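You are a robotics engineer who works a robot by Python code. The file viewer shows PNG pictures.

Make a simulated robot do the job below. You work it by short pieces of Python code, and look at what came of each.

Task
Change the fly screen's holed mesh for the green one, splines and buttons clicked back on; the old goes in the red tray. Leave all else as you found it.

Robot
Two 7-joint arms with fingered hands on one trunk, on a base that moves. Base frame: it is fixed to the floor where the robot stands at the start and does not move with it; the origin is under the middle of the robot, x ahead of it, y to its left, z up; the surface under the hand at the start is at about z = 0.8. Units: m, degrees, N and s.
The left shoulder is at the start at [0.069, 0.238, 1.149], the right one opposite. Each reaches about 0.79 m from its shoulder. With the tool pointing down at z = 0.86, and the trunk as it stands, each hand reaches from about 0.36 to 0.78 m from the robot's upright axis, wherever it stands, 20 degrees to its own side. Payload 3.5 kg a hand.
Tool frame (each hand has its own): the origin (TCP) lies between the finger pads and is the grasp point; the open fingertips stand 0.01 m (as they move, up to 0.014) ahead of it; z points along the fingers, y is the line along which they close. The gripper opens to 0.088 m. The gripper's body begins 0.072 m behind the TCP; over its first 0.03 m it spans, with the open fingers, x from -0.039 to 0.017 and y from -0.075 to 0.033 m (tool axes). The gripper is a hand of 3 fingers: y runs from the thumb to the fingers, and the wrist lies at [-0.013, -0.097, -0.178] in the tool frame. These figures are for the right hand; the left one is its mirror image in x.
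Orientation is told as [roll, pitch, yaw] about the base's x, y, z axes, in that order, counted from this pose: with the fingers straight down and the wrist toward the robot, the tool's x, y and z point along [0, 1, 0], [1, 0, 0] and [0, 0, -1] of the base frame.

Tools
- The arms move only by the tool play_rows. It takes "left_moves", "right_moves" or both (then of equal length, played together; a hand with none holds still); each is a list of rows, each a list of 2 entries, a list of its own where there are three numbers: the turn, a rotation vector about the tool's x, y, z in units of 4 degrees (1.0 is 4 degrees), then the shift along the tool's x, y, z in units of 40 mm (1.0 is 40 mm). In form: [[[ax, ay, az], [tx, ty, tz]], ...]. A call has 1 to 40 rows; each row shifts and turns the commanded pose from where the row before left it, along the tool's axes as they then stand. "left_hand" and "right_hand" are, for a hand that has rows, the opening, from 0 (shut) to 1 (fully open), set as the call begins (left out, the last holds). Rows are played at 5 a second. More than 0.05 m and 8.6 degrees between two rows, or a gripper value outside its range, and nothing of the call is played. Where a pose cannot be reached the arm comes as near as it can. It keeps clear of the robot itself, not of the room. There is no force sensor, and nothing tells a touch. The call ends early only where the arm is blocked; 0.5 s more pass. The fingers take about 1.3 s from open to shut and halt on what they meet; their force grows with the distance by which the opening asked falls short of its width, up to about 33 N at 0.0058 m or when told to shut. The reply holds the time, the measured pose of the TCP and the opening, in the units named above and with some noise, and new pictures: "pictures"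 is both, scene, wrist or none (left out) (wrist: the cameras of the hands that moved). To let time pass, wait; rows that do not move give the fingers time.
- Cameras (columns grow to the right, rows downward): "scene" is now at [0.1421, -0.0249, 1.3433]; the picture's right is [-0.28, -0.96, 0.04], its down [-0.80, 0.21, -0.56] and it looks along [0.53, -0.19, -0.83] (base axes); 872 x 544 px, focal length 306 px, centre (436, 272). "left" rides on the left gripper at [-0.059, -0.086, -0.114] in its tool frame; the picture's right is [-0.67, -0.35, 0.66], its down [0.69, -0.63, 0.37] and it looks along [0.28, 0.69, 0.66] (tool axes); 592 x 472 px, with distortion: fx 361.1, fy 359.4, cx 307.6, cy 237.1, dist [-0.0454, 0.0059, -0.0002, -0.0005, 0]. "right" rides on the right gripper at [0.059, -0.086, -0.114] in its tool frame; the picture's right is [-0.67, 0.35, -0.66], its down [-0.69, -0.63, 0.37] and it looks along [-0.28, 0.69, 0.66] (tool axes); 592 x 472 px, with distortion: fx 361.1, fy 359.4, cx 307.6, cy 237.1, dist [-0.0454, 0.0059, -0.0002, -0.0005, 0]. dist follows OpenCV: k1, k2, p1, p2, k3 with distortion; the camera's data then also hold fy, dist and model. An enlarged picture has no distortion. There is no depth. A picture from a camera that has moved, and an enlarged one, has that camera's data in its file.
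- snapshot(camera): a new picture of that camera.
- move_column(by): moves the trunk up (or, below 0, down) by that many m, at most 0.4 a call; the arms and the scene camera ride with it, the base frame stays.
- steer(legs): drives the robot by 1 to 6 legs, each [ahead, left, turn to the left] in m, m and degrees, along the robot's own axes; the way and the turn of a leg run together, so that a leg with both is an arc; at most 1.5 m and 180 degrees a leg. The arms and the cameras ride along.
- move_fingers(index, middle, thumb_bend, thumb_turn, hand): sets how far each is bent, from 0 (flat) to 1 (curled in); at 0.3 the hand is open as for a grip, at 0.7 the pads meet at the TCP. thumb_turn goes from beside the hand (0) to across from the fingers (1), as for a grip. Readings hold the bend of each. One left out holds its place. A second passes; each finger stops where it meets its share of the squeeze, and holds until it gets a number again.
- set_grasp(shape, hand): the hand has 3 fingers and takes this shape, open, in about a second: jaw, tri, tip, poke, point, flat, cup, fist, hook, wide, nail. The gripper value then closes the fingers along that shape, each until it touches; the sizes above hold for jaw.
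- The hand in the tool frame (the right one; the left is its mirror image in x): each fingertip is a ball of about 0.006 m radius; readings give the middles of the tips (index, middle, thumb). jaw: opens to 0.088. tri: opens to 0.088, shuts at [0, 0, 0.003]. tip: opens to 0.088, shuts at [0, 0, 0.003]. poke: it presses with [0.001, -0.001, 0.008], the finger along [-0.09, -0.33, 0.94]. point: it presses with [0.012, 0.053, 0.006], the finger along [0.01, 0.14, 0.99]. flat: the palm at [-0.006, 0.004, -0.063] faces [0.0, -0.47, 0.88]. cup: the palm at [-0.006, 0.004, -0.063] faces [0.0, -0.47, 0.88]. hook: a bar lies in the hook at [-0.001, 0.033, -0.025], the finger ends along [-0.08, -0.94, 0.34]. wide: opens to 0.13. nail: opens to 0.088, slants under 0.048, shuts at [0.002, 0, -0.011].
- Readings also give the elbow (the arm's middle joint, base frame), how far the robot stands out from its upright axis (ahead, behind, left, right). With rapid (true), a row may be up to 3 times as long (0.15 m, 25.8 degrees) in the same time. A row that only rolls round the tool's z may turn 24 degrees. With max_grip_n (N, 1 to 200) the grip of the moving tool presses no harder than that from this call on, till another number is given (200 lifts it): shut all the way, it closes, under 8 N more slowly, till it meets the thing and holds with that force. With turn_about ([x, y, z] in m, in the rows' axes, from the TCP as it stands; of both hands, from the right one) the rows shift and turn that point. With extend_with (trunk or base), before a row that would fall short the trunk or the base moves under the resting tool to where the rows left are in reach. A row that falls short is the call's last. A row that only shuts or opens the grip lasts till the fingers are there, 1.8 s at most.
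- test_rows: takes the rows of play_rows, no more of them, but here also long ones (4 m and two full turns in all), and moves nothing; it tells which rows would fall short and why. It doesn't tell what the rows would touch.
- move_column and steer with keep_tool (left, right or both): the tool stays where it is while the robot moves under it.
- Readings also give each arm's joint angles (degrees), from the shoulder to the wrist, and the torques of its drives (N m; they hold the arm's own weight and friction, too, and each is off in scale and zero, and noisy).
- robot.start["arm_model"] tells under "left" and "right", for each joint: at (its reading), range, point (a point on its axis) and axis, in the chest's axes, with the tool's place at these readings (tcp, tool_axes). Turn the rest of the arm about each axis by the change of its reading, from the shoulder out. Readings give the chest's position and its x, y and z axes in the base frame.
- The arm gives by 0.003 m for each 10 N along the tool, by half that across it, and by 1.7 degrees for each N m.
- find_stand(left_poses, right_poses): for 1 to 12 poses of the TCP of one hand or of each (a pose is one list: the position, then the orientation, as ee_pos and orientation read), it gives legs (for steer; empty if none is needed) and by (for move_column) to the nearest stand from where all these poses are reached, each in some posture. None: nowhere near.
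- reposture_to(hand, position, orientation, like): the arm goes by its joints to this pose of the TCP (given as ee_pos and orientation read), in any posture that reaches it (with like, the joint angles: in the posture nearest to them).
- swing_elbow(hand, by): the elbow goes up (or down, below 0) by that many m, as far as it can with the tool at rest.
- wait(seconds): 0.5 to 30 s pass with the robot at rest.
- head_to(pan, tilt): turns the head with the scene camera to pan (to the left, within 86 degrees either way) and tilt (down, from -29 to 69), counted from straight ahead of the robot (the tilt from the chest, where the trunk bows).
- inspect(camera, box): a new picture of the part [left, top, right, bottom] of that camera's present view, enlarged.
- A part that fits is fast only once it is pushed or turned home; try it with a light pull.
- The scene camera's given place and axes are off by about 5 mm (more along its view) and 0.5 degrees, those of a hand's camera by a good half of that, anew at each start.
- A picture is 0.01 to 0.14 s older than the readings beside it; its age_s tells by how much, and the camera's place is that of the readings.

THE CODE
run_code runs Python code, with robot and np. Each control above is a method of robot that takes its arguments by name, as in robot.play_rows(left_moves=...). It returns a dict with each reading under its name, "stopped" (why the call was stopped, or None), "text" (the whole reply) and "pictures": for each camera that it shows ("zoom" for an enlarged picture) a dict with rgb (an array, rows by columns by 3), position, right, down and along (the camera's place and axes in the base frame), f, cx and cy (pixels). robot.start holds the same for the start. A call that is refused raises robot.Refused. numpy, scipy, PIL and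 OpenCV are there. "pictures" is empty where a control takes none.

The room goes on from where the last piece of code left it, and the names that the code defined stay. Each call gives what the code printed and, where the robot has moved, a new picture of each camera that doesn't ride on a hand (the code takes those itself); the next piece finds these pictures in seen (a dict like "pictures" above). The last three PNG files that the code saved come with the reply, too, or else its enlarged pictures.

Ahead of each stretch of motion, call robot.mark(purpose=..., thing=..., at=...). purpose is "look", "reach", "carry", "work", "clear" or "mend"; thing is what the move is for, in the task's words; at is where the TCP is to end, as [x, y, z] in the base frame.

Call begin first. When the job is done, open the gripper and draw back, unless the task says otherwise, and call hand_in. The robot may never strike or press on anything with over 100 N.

Request:
begin()

```text
The code runs in /workdir/runs/start0.
time: 0.0
left_ee_pos: [0.5228, 0.0683, 0.9513]
left_orientation: [0.1, 0.1, 0.1]
left_width: 0.0877
left_shape: jaw
left_bend: [0.3, 0.3, 0.3, 0.97]
left_fingertips: [[-0.0052, 0.0496, 0.0019], [0.009, 0.0497, 0.0032], [-0.0001, -0.0499, 0.002]]
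left_joint angles: [53.4, 19.8, -29.3, 109.4, 68.8, -137.1, 99.5]
left_joint torques: [11.88, 1.92, 4.24, 0.8, -0.26, -0.08, 0.15]
left_elbow: [0.3014, 0.2846, 0.963]
right_ee_pos: [0.4348, -0.3597, 1.0069]
right_orientation: [0.2, 0.1, -0.1]
right_width: 0.0874
right_shape: jaw
right_bend: [0.3, 0.3, 0.3, 0.97]
right_fingertips: [[0.0041, 0.0484, 0.0021], [-0.0082, 0.0496, 0.0035], [0.0001, -0.0496, 0.001]]
right_joint angles: [55.6, 110.0, -50.1, 130.5, 89.0, -58.1, 68.6]
right_joint torques: [5.14, 8.22, 6.08, -1.75, -0.05, -0.02, -0.05]
right_elbow: [0.1019, -0.5226, 1.2467]
trunk travel left (down, up): [-0.225, 0.23]
robot x, y, heading: [0.0019, -0.0004, -0.3]
stands out: [0.586, 0.23, 0.35, 0.601]
chest position: [0.0155, -0.0024, 1.1521]
chest axes: [[0.9898, 0.0001, -0.1427], [0.0001, 1.0, 0.0016], [0.1427, -0.0016, 0.9898]]
head pan, tilt: [-16.2, 48.0]
at 0 s; pictures: scene
```

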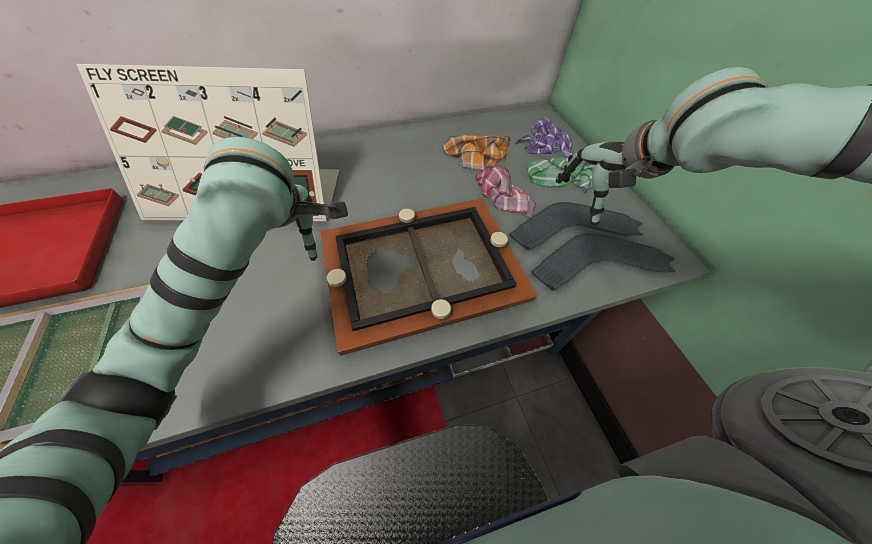

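```python
print(robot.start.keys())
for k,v in robot.start.items():
    if k not in ('pictures','text'): print(k, v)
from PIL import Image
def save(p,name):
    Image.fromarray(p['rgb']).save(name)
def insp(cam,box,name):
    r=robot.inspect(camera=cam,box=box)
    p=r['pictures']['zoom']; save(p,name); return p
z1=insp('scene',[70,50,340,230],'z1.png')
z2=insp('scene',[310,185,550,365],'z2.png')
z3=insp('scene',[0,170,240,450],'z3.png')
print({k:v for k,v in z2.items() if k!='rgb'}, z2['rgb'].shape)
```

```text
dict_keys(['stopped', 'text', 'time', 'left_ee_pos', 'left_orientation', 'left_width', 'left_shape', 'left_bend', 'left_fingertips', 'left_joint angles', 'left_joint torques', 'left_elbow', 'right_ee_pos', 'right_orientation', 'right_width', 'right_shape', 'right_bend', 'right_fingertips', 'right_joint angles', 'right_joint torques', 'right_elbow', 'trunk travel left (down, up)', 'robot x, y, heading', 'stands out', 'chest position', 'chest axes', 'head pan, tilt', 'pictures', 'arm_model'])
stopped None
time 0.0
left_ee_pos [0.5228, 0.0683, 0.9513]
left_orientation [0.1, 0.1, 0.1]
left_width 0.0877
left_shape jaw
left_bend [0.3, 0.3, 0.3, 0.97]
left_fingertips [[-0.0052, 0.0496, 0.0019], [0.009, 0.0497, 0.0032], [-0.0001, -0.0499, 0.002]]
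left_joint angles [53.4, 19.8, -29.3, 109.4, 68.8, -137.1, 99.5]
left_joint torques [11.88, 1.92, 4.24, 0.8, -0.26, -0.08, 0.15]
left_elbow [0.3014, 0.2846, 0.963]
right_ee_pos [0.4348, -0.3597, 1.0069]
right_orientation [0.2, 0.1, -0.1]
right_width 0.0874
right_shape jaw
right_bend [0.3, 0.3, 0.3, 0.97]
right_fingertips [[0.0041, 0.0484, 0.0021], [-0.0082, 0.0496, 0.0035], [0.0001, -0.0496, 0.001]]
right_joint angles [55.6, 110.0, -50.1, 130.5, 89.0, -58.1, 68.6]
right_joint torques [5.14, 8.22, 6.08, -1.75, -0.05, -0.02, -0.05]
right_elbow [0.1019, -0.5226, 1.2467]
trunk travel left (down, up) [-0.225, 0.23]
robot x, y, heading [0.0019, -0.0004, -0.3]
stands out [0.586, 0.23, 0.35, 0.601]
chest position [0.0155, -0.0024, 1.1521]
chest axes [[0.9898, 0.0001, -0.1427], [0.0001, 1.0, 0.0016], [0.1427, -0.0016, 0.9898]]
head pan, tilt [-16.2, 48.0]
arm_model {'left': {'at': [53.37, 19.82, -29.28, 109.43, 68.84, -137.13, 99.52], 'range': [[-66.0, 170.0], [-23.0, 147.0], [-147.0, 147.0], [2.0, 144.0], [-164.0, 164.0], [-164.0, 164.0], [-172.0, 172.0]], 'point': [[0.0371, 0.1749, -0.0034], [0.0531, 0.2399, 0.0043], [0.1256, 0.2597, -0.0458], [0.3105, 0.2865, -0.1477], [0.3594, 0.2217, -0.0966], [0.4058, 0.0849, 0.0335], [0.4449, 0.0848, -0.0052]], 'axis': [[0.0006, -0.9558, -0.294], [0.5944, -0.2361, 0.7688], [-0.8033, -0.219, 0.5538], [-0.2578, -0.7104, -0.6549], [-0.239, 0.7037, -0.6691], [-0.9561, 0.1428, -0.2557], [-0.7109, 0.0018, 0.7033]], 'slides': [False, False, False, False, False, False, False], 'tcp': [0.5274, 0.0718, -0.1285], 'tool_axes': [[0.0002, 1.0, -0.0023], [0.9895, 0.0001, 0.1446], [0.1445, -0.0023, -0.9895]]}, 'right': {'at': [55.63, 109.95, -50.15, 130.55, 88.97, -58.12, 68.64], 'range': [[-66.0, 170.0], [-23.0, 147.0], [-147.0, 147.0], [2.0, 144.0], [-164.0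, 164.0], [-164.0, 164.0], [-172.0, 172.0]], 'point': [[0.037, -0.1712, -0.0028], [0.0534, -0.236, 0.0056], [0.0497, -0.3214, 0.0348], [0.0698, -0.5209, 0.1058], [0.1591, -0.4861, 0.103], [0.3112, -0.3676, 0.0779], [0.3503, -0.3677, 0.0392]], 'axis': [[-0.0011, -0.9549, 0.2971], [-0.5623, -0.245, -0.7898], [-0.041, -0.9457, 0.3226], [-0.0975, 0.3251, 0.9406], [0.7823, 0.6093, -0.1295], [0.9224, -0.3163, 0.2214], [0.7106, -0.0014, -0.7036]], 'slides': [False, False, False, False, False, False, False], 'tcp': [0.4327, -0.3552, -0.0842], 'tool_axes': [[0.0012, 1.0, -0.0008], [0.9896, -0.0011, 0.1441], [0.1441, -0.001, -0.9896]]}}
{'position': array([ 0.1421, -0.0249,  1.3433]), 'right': array([-0.276 , -0.9604,  0.0382]), 'down': array([-0.8021,  0.2082, -0.5597]), 'along': array([ 0.5296, -0.1851, -0.8278]), 'f': 926.3, 'cx': 454.1, 'cy': 262.9, 'age_s': 0.022} (544, 872, 3)
at 0 s; pictures: z1.png, z2.png, z3.png
```

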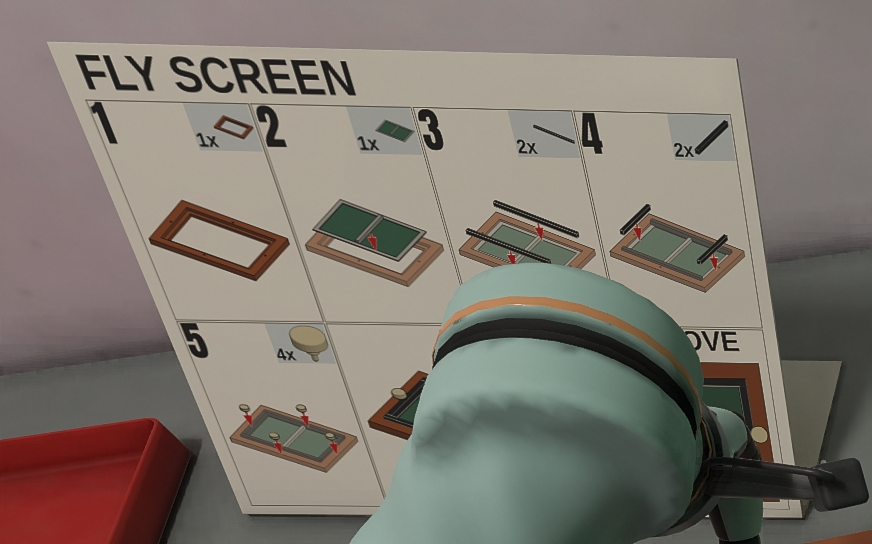

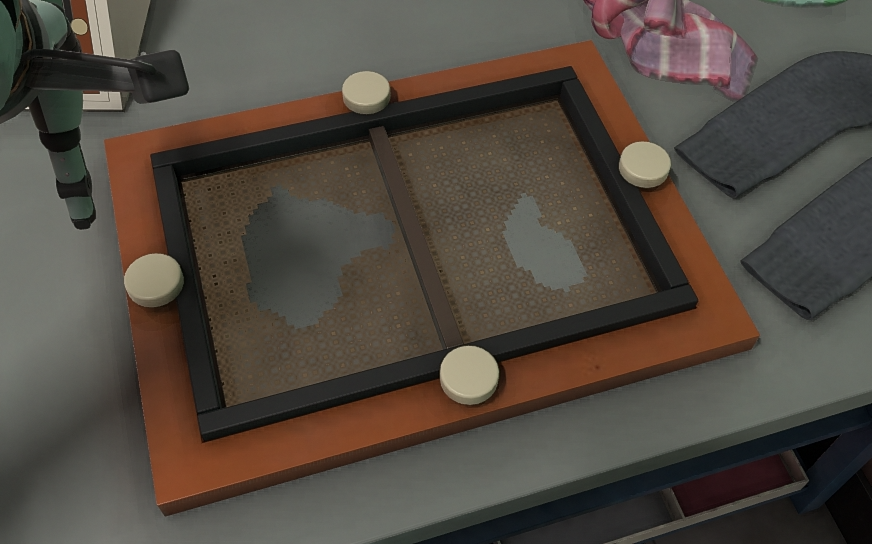

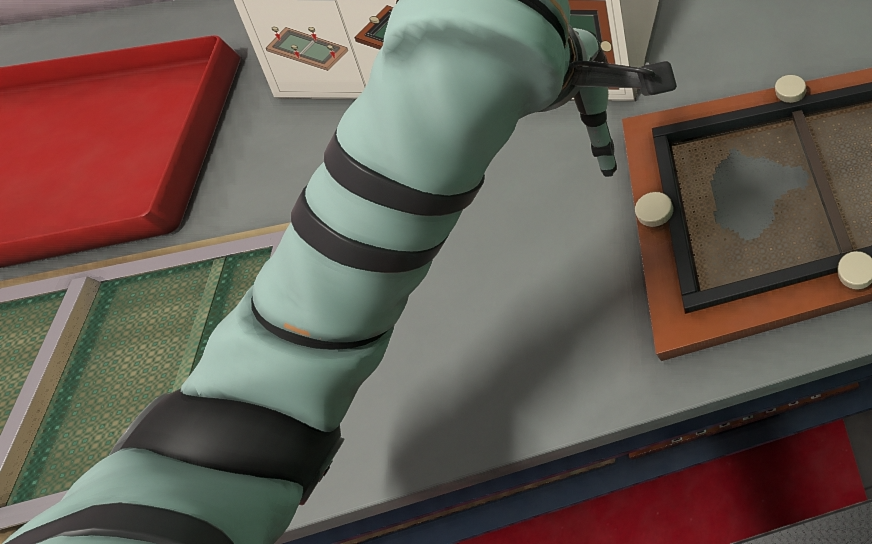

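```python
def snap(cam,name=None):
    r=robot.snapshot(camera=cam)
    p=r['pictures'][cam]
    if name: save(p,name)
    return p
pl=snap('left','l.png'); pr=snap('right','r.png')
s0=snap('scene')
for p in (pl,pr,s0): print({k:v for k,v in p.items() if k!='rgb'})
z=insp('scene',[130,85,320,200],'z1.png')
```

```text
{'position': array([0.4364, 0.0107, 1.0659]), 'right': array([-0.3495, -0.669 , -0.656 ]), 'down': array([-0.6299,  0.6862, -0.3641]), 'along': array([ 0.6937,  0.286 , -0.6611]), 'f': 361.1, 'cx': 307.6, 'cy': 237.1, 'fy': 359.4, 'dist': array([-0.0454,  0.0059, -0.0002, -0.0005,  0.    ]), 'model': 'radial', 'age_s': 0.048}
{'position': array([ 0.3493, -0.3002,  1.1231]), 'right': array([ 0.3483, -0.6719,  0.6536]), 'down': array([-0.6312, -0.6837, -0.3663]), 'along': array([ 0.693 , -0.285 , -0.6622]), 'f': 361.1, 'cx': 307.6, 'cy': 237.1, 'fy': 359.4, 'dist': array([-0.0454,  0.0059, -0.0002, -0.0005,  0.    ]), 'model': 'radial', 'age_s': 0.029}
{'position': array([ 0.1421, -0.0249,  1.3433]), 'right': array([-0.276 , -0.9604,  0.0382]), 'down': array([-0.8021,  0.2082, -0.5597]), 'along': array([ 0.5296, -0.1851, -0.8278]), 'f': 306.5, 'cx': 436.0, 'cy': 272.0, 'age_s': 0.022}
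at 0 s; pictures: l.png, r.png, z1.png
```

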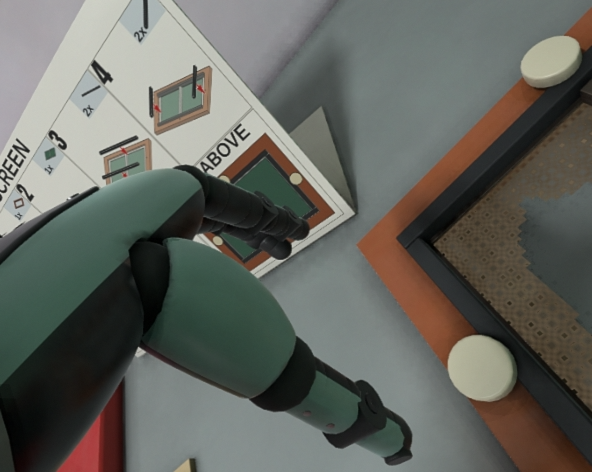

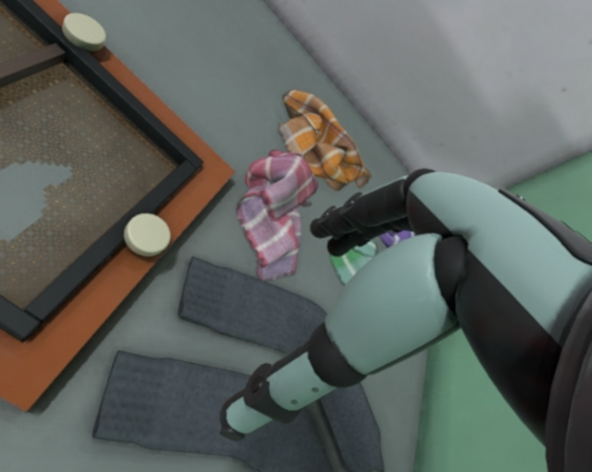

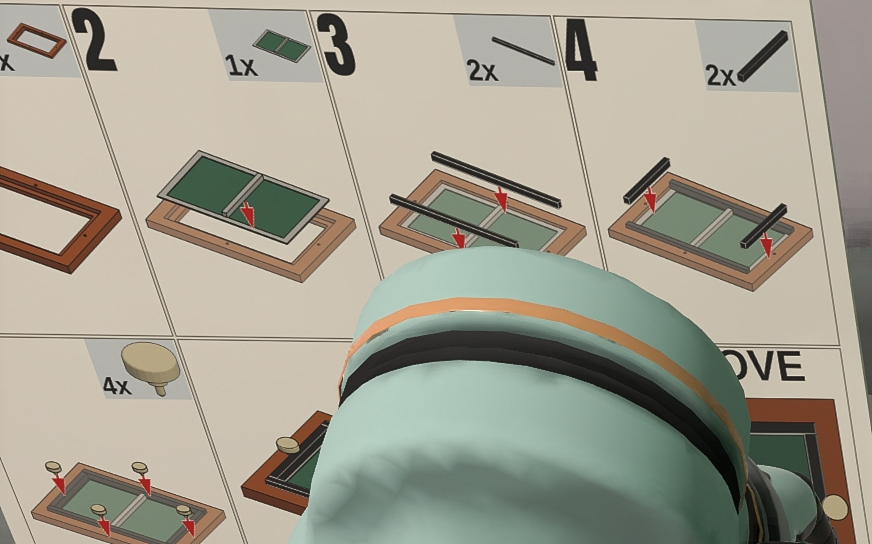

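```python
za=insp('scene',[140,150,180,176],'z1.png')
zb=insp('scene',[315,220,435,300],'z2.png')
zc=insp('scene',[320,275,460,365],'z3.png')
```

```text
at 0 s; pictures: z1.png, z2.png, z3.png
```

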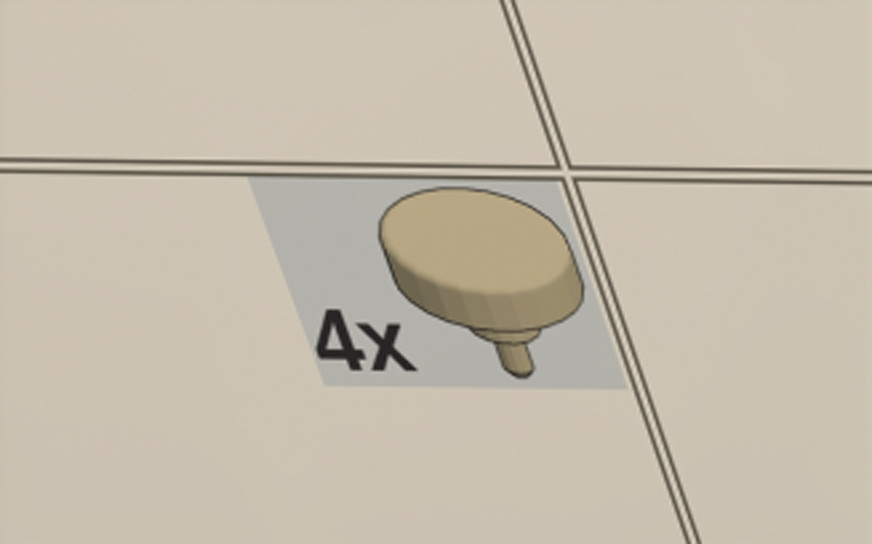

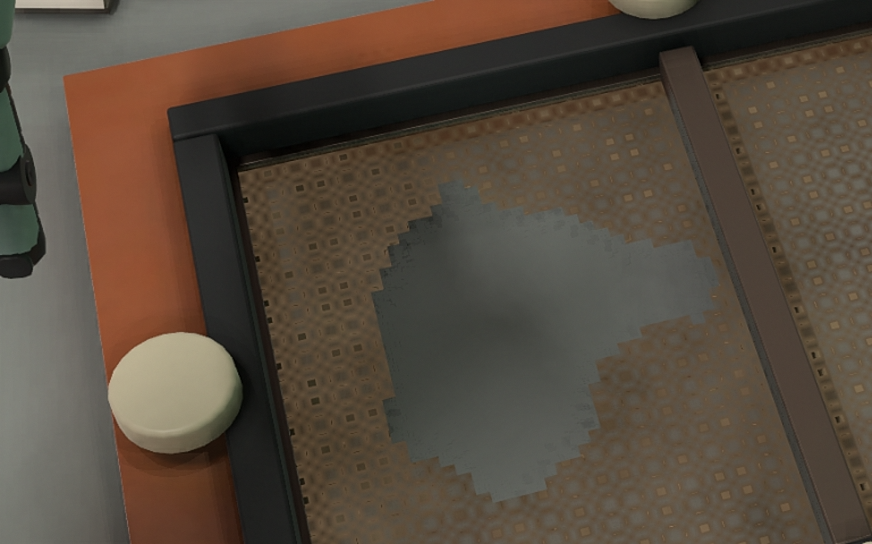

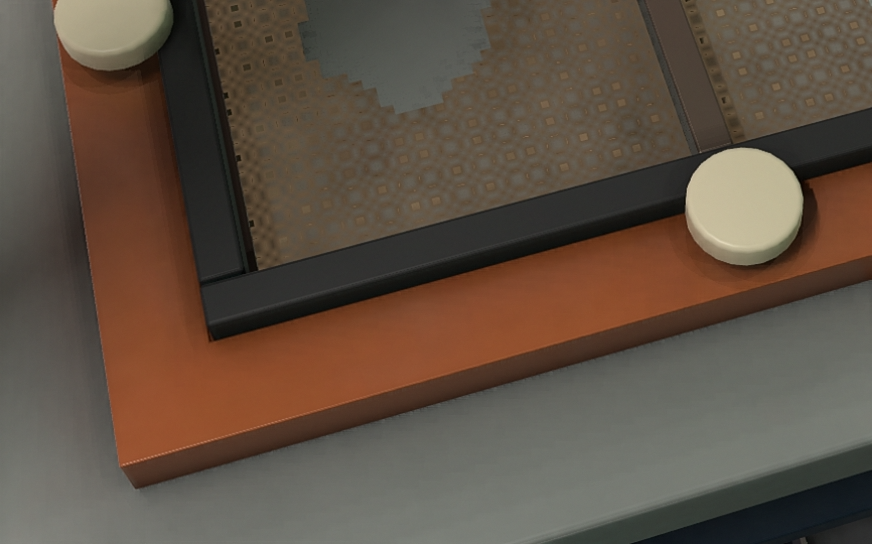

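```python
zd=insp('left',[350,200,592,440],'z1.png')
ze=insp('left',[440,0,592,150],'z2.png')
zf=insp('right',[0,140,240,400],'z3.png')
```

```text
at 0 s; pictures: z1.png, z2.png, z3.png
```

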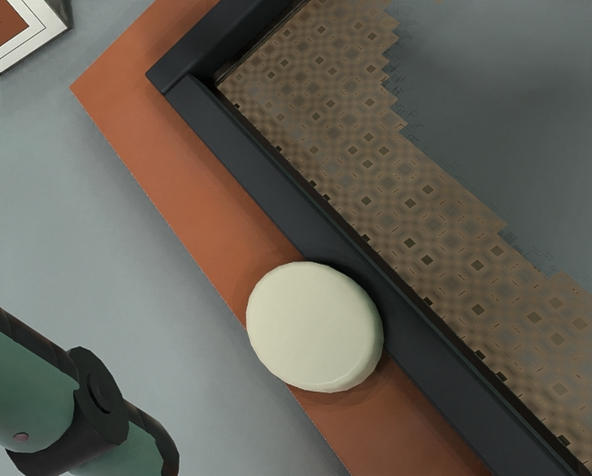

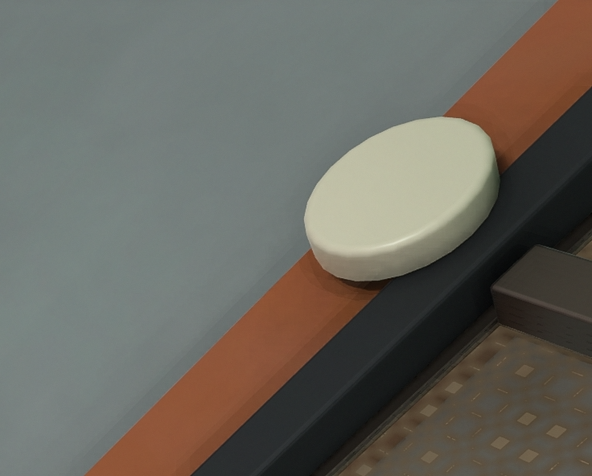

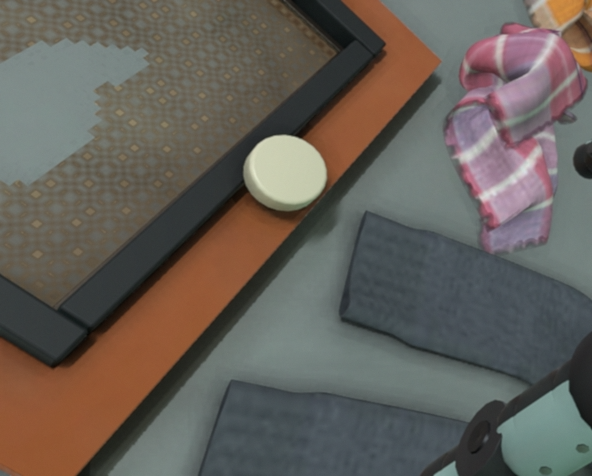

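```python
import cv2
from scipy.spatial.transform import Rotation as Rot
from scipy.optimize import least_squares
np.set_printoptions(precision=4,suppress=True)
def camR(p):
    R=np.stack([p['right'],p['down'],p['along']],1).astype(float)
    U,_,Vt=np.linalg.svd(R); return U@Vt
def ray(p,u,v):
    fy=p.get('fy',p['f'])
    if 'dist' in p and p['dist'] is not None:
        K=np.array([[p['f'],0,p['cx']],[0,fy,p['cy']],[0,0,1]])
        x,y=cv2.undistortPoints(np.array([[[u,v]]],float),K,np.array(p['dist'],float))[0,0]
    else: x,y=(u-p['cx'])/p['f'],(v-p['cy'])/fy
    d=camR(p)@np.array([x,y,1.]); return np.array(p['position'],float),d/np.linalg.norm(d)
def onz(p,u,v,z):
    o,d=ray(p,u,v); return o+d*(z-o[2])/d[2]
def proj(p,P):
    P=np.atleast_2d(np.array(P,float)); c=(P-p['position'])@camR(p)
    x,y=c[:,0]/c[:,2],c[:,1]/c[:,2]
    if 'dist' in p and p['dist'] is not None:
        k1,k2,p1,p2,k3=p['dist']; r2=x*x+y*y; k=1+k1*r2+k2*r2**2+k3*r2**3
        x,y=x*k+2*p1*x*y+p2*(r2+2*x*x), y*k+p1*(r2+2*y*y)+2*p2*x*y
    return np.stack([x*p['f']+p['cx'],y*p.get('fy',p['f'])+p['cy']],1)
def tri(obs):
    A=np.zeros((3,3));b=np.zeros(3);rs=[]
    for p,u,v in obs:
        o,d=ray(p,u,v);M=np.eye(3)-np.outer(d,d);A+=M;b+=M@o;rs.append((M,o))
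    P=np.linalg.solve(A,b); return P,[round(float(np.linalg.norm(M@(P-o))),4) for M,o in rs]
def topview(p,x0,x1,y0,y1,z,res=0.0005):
    xs=np.arange(x1,x0,-res); ys=np.arange(y1,y0,-res)
    X,Y=np.meshgrid(xs,ys,indexing='ij')
    uv=proj(p,np.stack([X.ravel(),Y.ravel(),np.full(X.size,z)],1)).astype(np.float32)
    return cv2.remap(p['rgb'],uv[:,0].reshape(X.shape),uv[:,1].reshape(X.shape),cv2.INTER_CUBIC)
print(tri([(z2,105,141),(zd,70,89)]), 'frame far-left')
print(tri([(z2,592,41),(zf,441,63)]), 'frame far-right')
print(tri([(z2,153,277),(zd,309,326)]), 'left button')
print(tri([(z2,366,88),(ze,400,186)]), 'far button')
print(tri([(z2,645,160),(zf,286,167)]), 'right button')
print(tri([(z2,151,156),(zd,146,75)]), 'spline far-left')
print(tri([(z2,571,67),(zf,385,43)]), 'spline far-right')
robot.mark(purpose='look',thing='green mesh and red tray',at=[0.5228,0.0683,0.9513])
r=robot.head_to(pan=32,tilt=48)
s1=r['pictures']['scene']; save(s1,'s1.png')
```

```text
(array([0.6145, 0.0705, 0.8519]), [0.0002, 0.0002]) frame far-left
(array([ 0.6567, -0.3112,  0.821 ]), [0.0015, 0.0015]) frame far-right
(array([0.4913, 0.0507, 0.8553]), [0.0007, 0.0007]) left button
(array([ 0.6191, -0.1144,  0.8506]), [0.0023, 0.0023]) far button
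(array([ 0.5111, -0.2924,  0.8442]), [0.0008, 0.0008]) right button
(array([0.5926, 0.042 , 0.8529]), [0.0005, 0.0005]) spline far-left
(array([ 0.6243, -0.2795,  0.8306]), [0.0009, 0.0009]) spline far-right
at 2 s; pictures: scene, s1.png
```

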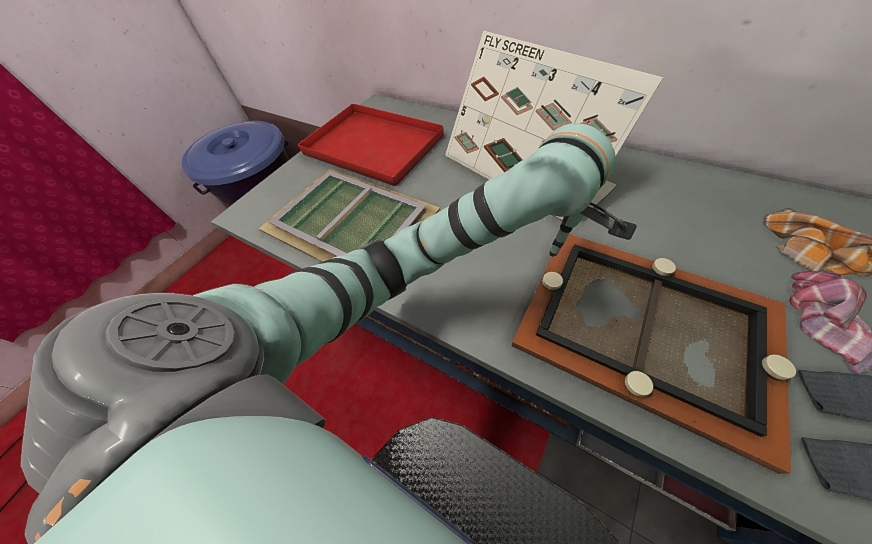

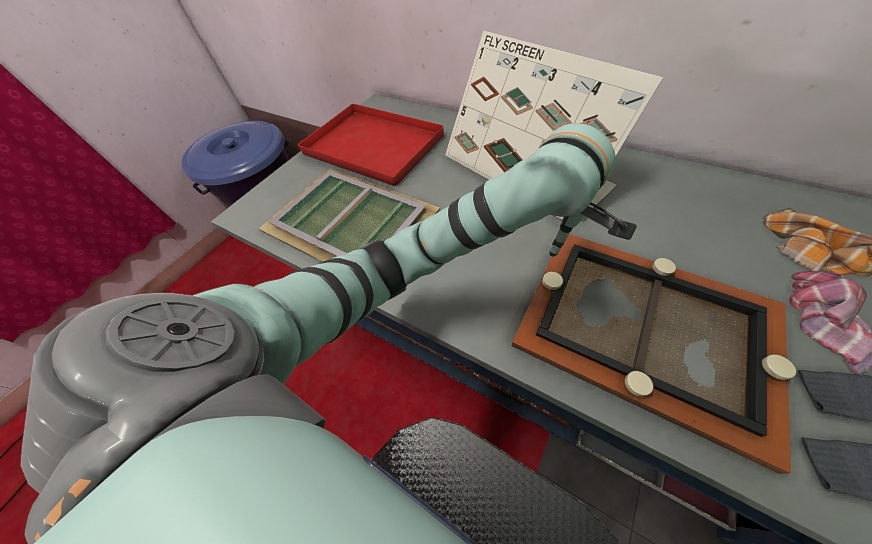

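```python
g1=insp('scene',[250,155,450,280],'z1.png')
g2=insp('scene',[285,90,455,195],'z2.png')
g3=insp('scene',[435,25,675,185],'z3.png')
print({k:v for k,v in s1.items() if k!='rgb'})
```

```text
{'position': array([0.1331, 0.0408, 1.3447]), 'right': array([ 0.5249, -0.8477, -0.077 ]), 'down': array([-0.7192, -0.3934, -0.5727]), 'along': array([ 0.4551,  0.356 , -0.8162]), 'f': 306.5, 'cx': 436.0, 'cy': 272.0, 'age_s': 0.043}
at 2 s; pictures: z1.png, z2.png, z3.png
```

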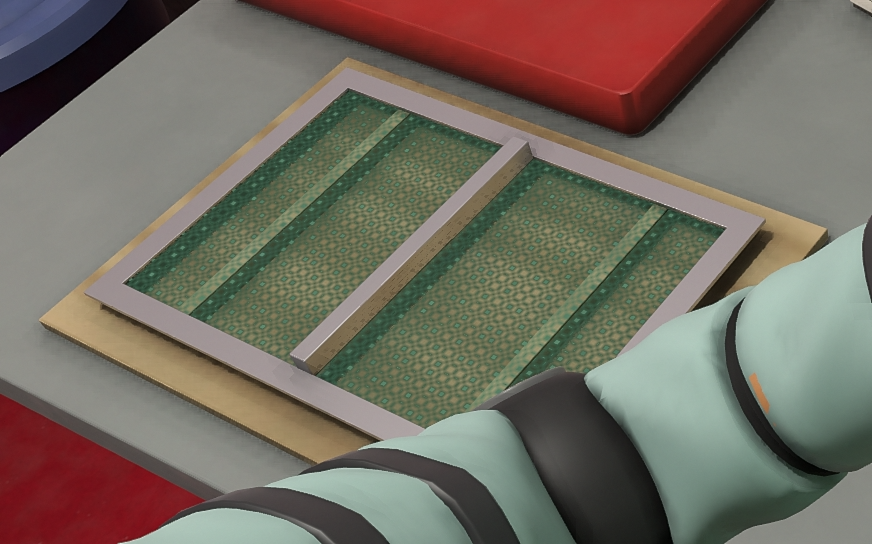

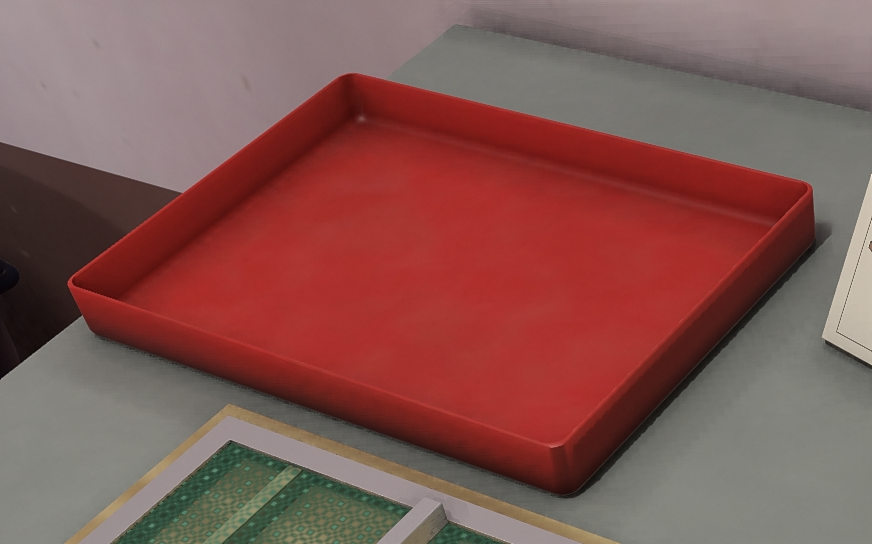

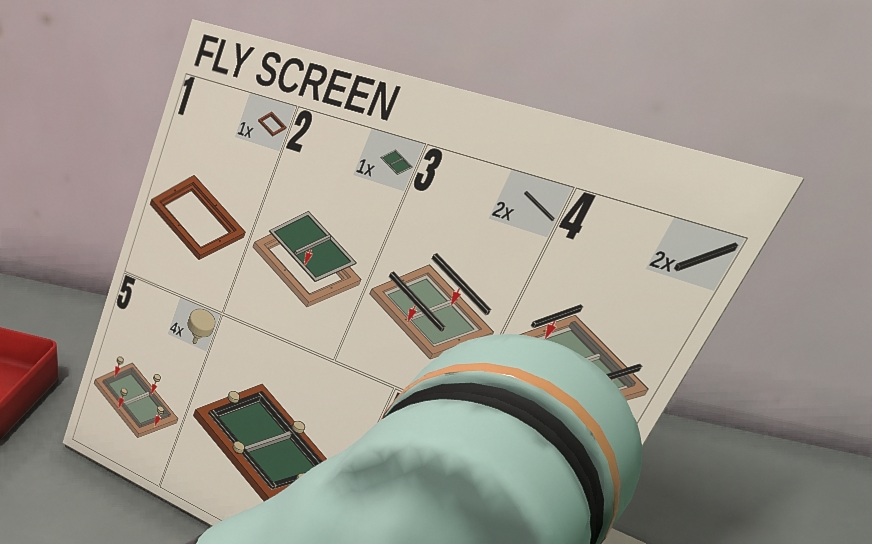

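```python
g4=insp('scene',[465,70,540,120],'z1.png')
g5=insp('scene',[480,130,530,175],'z2.png')
g6=insp('scene',[540,75,650,135],'z3.png')
```

```text
at 2 s; pictures: z1.png, z2.png, z3.png
```

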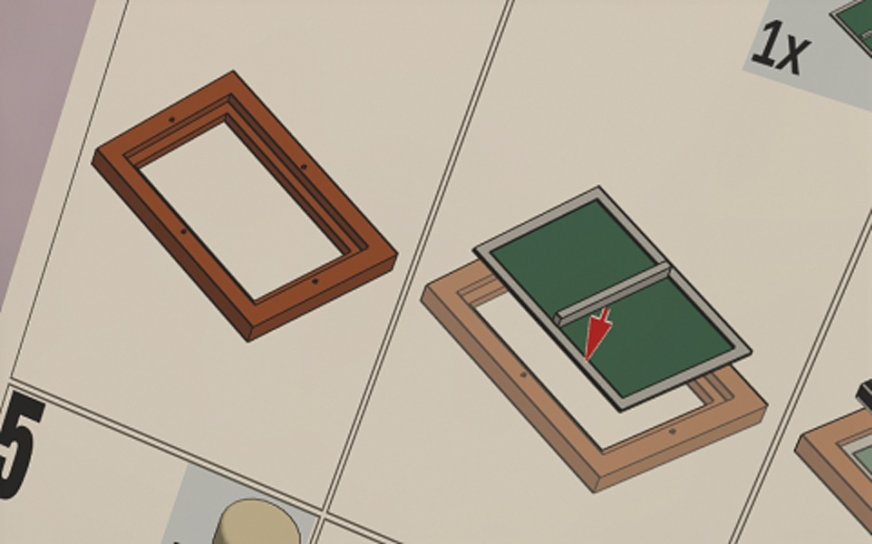

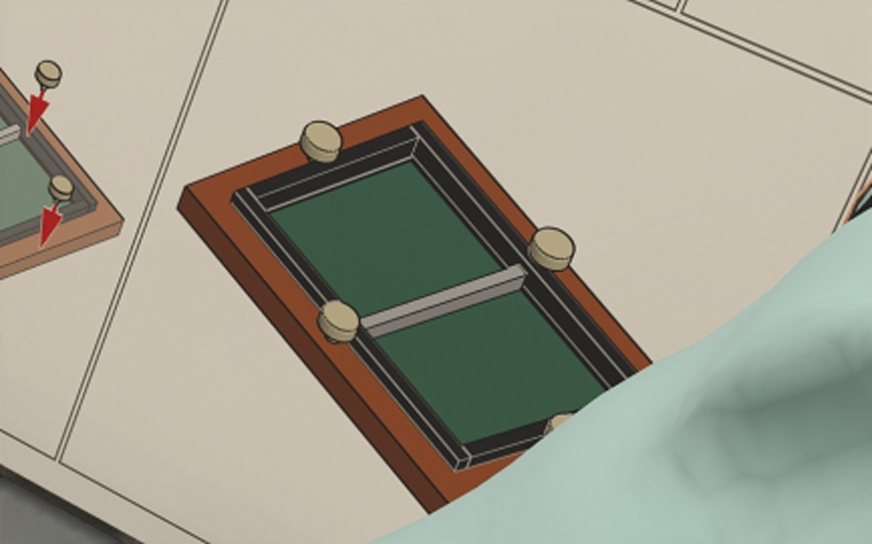

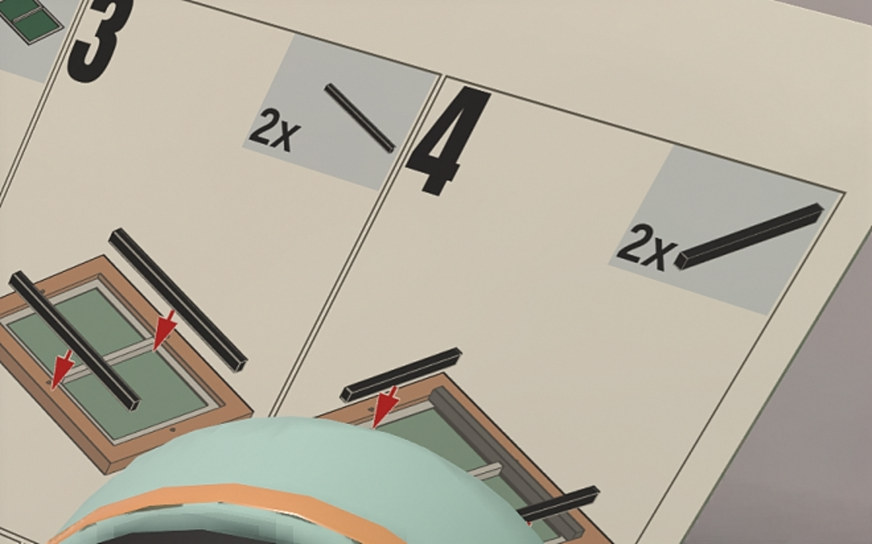

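```python
g7=insp('left',[120,0,230,140],'z1.png')
g8=insp('left',[190,110,360,280],'z2.png')
g9=insp('scene',[500,225,810,480],'z3.png')
```

```text
at 2 s; pictures: z1.png, z2.png, z3.png
```

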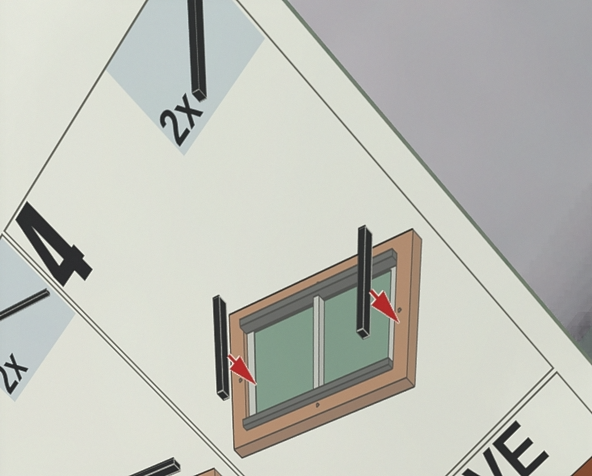

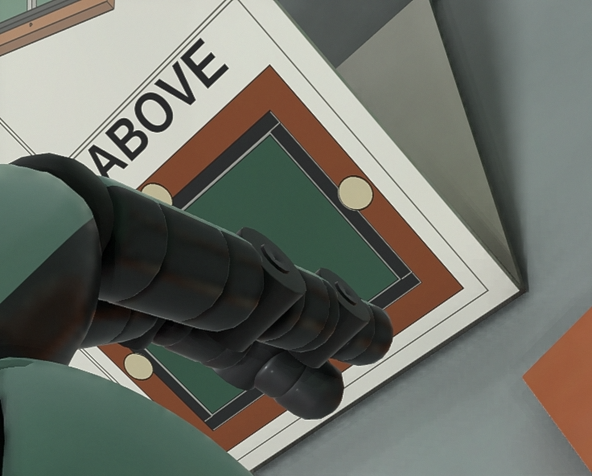

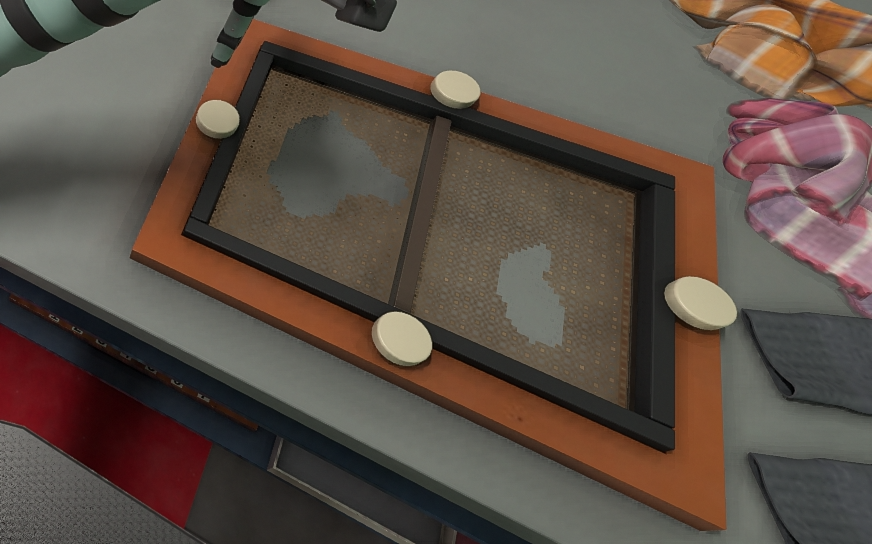

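```python
def corr(p,e):
    # e: 3 shift (camera frame), 3 rotvec (camera frame)
    R=camR(p); q=dict(p); q['position']=np.array(p['position'])+R@e[:3]
    R2=R@Rot.from_rotvec(e[3:]).as_matrix(); q['right'],q['down'],q['along']=R2.T; return q
def Rz(a): return np.array([[np.cos(a),-np.sin(a),0],[np.sin(a),np.cos(a),0],[0,0,1]])
names=['cx','cy','yaw','zt','zf','zs','zb','A','B','a','b','ba','bb']
x0=np.array([0.52,-0.12,0,0.8,0.82,0.83,0.844,0.135,0.19,0.105,0.16,0.118,0.172])
def mpts(m):
    d=dict(zip(names,m)); R=Rz(d['yaw']); c=np.array([d['cx'],d['cy'],0]); P={}
    for n,(sx,sy) in dict(FL=(1,1),FR=(1,-1),NL=(-1,1),NR=(-1,-1)).items():
        P['f'+n]=c+R@[sx*d['A'],sy*d['B'],d['zf']]; P['t'+n]=c+R@[sx*d['A'],sy*d['B'],d['zt']]
        P['s'+n]=c+R@[sx*d['a'],sy*d['b'],d['zs']]; P['r'+n]=c+R@[sx*d['a'],sy*d['b'],d['zf']]
    P['bL']=c+R@[0,d['bb'],d['zb']];P['bR']=c+R@[0,-d['bb'],d['zb']];P['bF']=c+R@[d['ba'],0,d['zb']];P['bN']=c+R@[-d['ba'],0,d['zb']]
    return P
obs=[('scene',z2,dict(fFL=(105,141),fFR=(592,41),fNR=(759,338),fNL=(157,503),tNL=(166,516),tNR=(752,349),sFL=(151,156),sFR=(571,67),sNR=(698,298),sNL=(200,430),bL=(153,277),bF=(366,88),bR=(645,160),bN=(469,371))),
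('scene',g9,dict(fFL=(254,19),fFR=(713,166),fNR=(726,529),fNL=(131,256),sFL=(264,42),sFR=(675,177),sNL=(182,232),bL=(217,116),bF=(456,86),bR=(702,301),bN=(402,336))),
('scene',zc,dict(fNL=(119,465),tNL=(136,489),rNL=(211,341),sNL=(207,322),bN=(744,199))),
('left',zd,dict(fFL=(70,89),sFL=(146,75),bL=(309,326))),('left',ze,dict(bF=(400,186))),
('right',zf,dict(fFR=(441,63),sFR=(385,43),bR=(286,167),sNR=(52,366))),('right',pr,dict(fNR=(27,411),bF=(85,29)))]
ci=dict(scene=0,left=1,right=2)
sig=np.array([[.004,.004,.006]+[np.radians(.4)]*3,[.002,.002,.003]+[np.radians(.25)]*3,[.002,.002,.003]+[np.radians(.25)]*3])
def res(x):
    m=x[:13];E=x[13:].reshape(3,6);P=mpts(m);r=[]
    for c,p,d in obs:
        q=corr(p,E[ci[c]])
        for k,uv in d.items(): r+=list((proj(q,P[k])[0]-uv)/1.2)
    return np.r_[r,(E/sig).ravel()]
S=least_squares(res,np.r_[x0,np.zeros(18)],x_scale=0.01)
C=np.linalg.inv(S.jac.T@S.jac)
for n,v,s in zip(names,S.x,np.sqrt(np.diag(C))): print(n,round(v,4),round(s,4))
E=S.x[13:].reshape(3,6);print(E, np.round(S.fun[:-18],1))
M0=S.x[:13]
T=topview(corr(s1,E[0]),0.25,1.1,-0.5,1.1,M0[3],0.0015)
for y in np.arange(-0.5,1.11,0.1):
    u=int((1.1-y)/0.0015); cv2.line(T,(u,0),(u,T.shape[0]),(255,255,0),1); cv2.putText(T,'%.1f'%y,(u+2,12),0,0.4,(0,0,255))
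for x in np.arange(0.3,1.11,0.1):
    v=int((1.1-x)/0.0015); cv2.line(T,(0,v),(T.shape[1],v),(255,255,0),1); cv2.putText(T,'%.1f'%x,(2,v-2),0,0.4,(0,0,255))
Image.fromarray(T).save('top.png')
```

```text
cx 0.504 0.0022
cy -0.1177 0.0013
yaw 0.0265 0.0023
zt 0.8055 0.0028
zf 0.8244 0.0027
zs 0.8341 0.0026
zb 0.844 0.0026
A 0.143 0.0008
B 0.1921 0.0009
a 0.1117 0.0006
b 0.1612 0.0008
ba 0.1227 0.0007
bb 0.1712 0.0009
[[ 0.0019  0.0031 -0.0004  0.0016 -0.0059  0.0056]
 [-0.0001 -0.002   0.0053  0.0001 -0.0049 -0.0038]
 [-0.0015 -0.0016 -0.0046  0.0002 -0.0022  0.0058]] [  0.1  -0.4  -1.    0.5  -0.4  -1.7   0.4   1.5  -0.8  -0.1  -1.7   0.8
  -0.4  -1.6   0.2  -0.5  -0.    1.9   0.1   3.4   0.5  -1.2   0.    0.4
  -0.4   0.8  -0.1   0.2 -11.9  -2.5  -0.    1.9  -0.9   1.5   0.8  -4.8
   0.3  -0.7   0.4   0.1   1.9  -1.3   1.8   0.9   1.4   0.8   1.8   0.2
   1.6   1.2   1.5   0.5  -0.   -0.9   1.3  -2.9  -0.7   1.8  -0.4  -0.3
   0.3  -0.9  -0.9   0.1   0.8  -0.   -0.3   0.3  -0.3  -1.4   0.5   0.5
   0.3   1.9   0.9  -1.7  -2.5   1.2  -0.3  -0.3]
at 2 s; pictures: top.png
```

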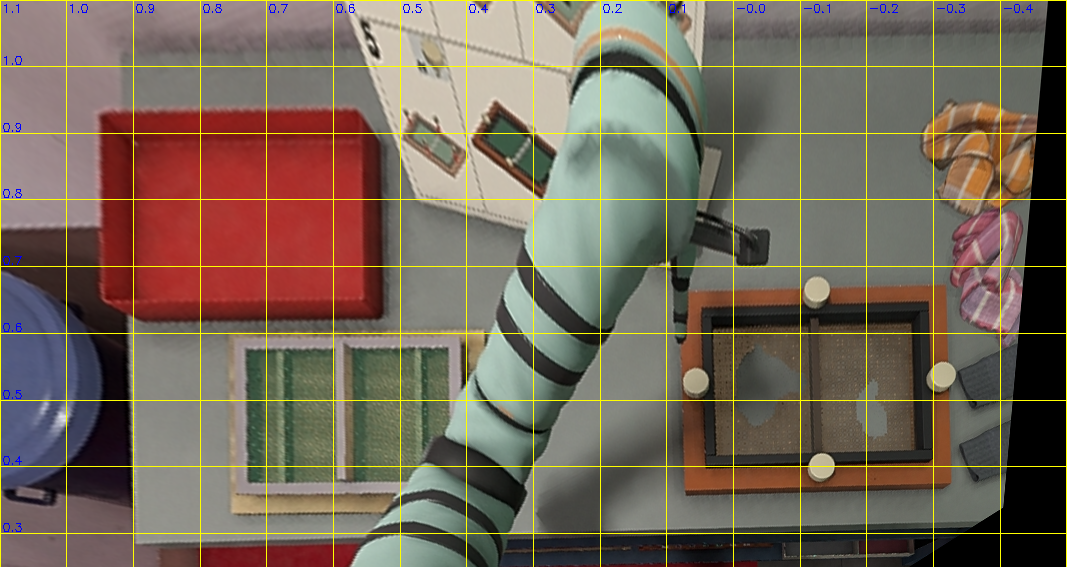

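```python
from scipy import ndimage as ndi
import os
def zoom_at(cam,p,P,half,name=None):
    u,v=proj(p,P)[0]; H,W=p['rgb'].shape[:2]; hh=half*H/W
    u=min(max(u,half),W-half); v=min(max(v,hh),H-hh)
    r=robot.inspect(camera=cam,box=[int(u-half),int(v-hh),int(u+half),int(v+hh)])
    q=r['pictures']['zoom']; q['cam']=cam
    if name: save(q,name)
    return q
def inview(p,P,m=10):
    u,v=proj(p,P)[0]; H,W=p['rgb'].shape[:2]
    return m<u<W-m and m<v<H-m and (np.array(P)-p['position'])@p['along']>0
PM=mpts(M0)
setA=[]
for cam,p,half in (('scene',s1,75),('left',pl,70),('right',pr,70)):
    for k in ['sFL','sFR','sNL','sNR','bL','bR','bF','bN']:
        if inview(p,PM[k]):
            q=zoom_at(cam,p,PM[k],half); q['key']=k; setA.append(q)
print([(q['cam'],q['key']) for q in setA])
def mosaic(ims,n,name,scale=1):
    ims=[cv2.resize(i,(int(i.shape[1]*scale),int(i.shape[0]*scale)),interpolation=cv2.INTER_AREA) if scale!=1 else i for i in ims]
    H=max(i.shape[0] for i in ims);W=max(i.shape[1] for i in ims)
    out=np.zeros((H*((len(ims)+n-1)//n),W*n,3),np.uint8)
    for j,i in enumerate(ims): out[j//n*H:j//n*H+i.shape[0],j%n*W:j%n*W+i.shape[1]]=i
    Image.fromarray(out).save(name)
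def gam(a,g=0.6): return (255*(a/255.)**g).astype(np.uint8)
mosaic([gam(q['rgb']) for q in setA if q['cam']=='left'],2,'z1.png')
mosaic([gam(q['rgb']) for q in setA if q['cam']=='right'],2,'z2.png')
mosaic([gam(q['rgb']) for q in setA if q['cam']=='scene'][:4],2,'z3.png')
```

```text
[('scene', 'sFL'), ('scene', 'sFR'), ('scene', 'sNL'), ('scene', 'sNR'), ('scene', 'bL'), ('scene', 'bR'), ('scene', 'bF'), ('scene', 'bN'), ('left', 'sFL'), ('left', 'bL'), ('left', 'bF'), ('right', 'sFR'), ('right', 'sNR'), ('right', 'bR'), ('right', 'bF')]
at 2 s; pictures: z1.png, z2.png, z3.png
```

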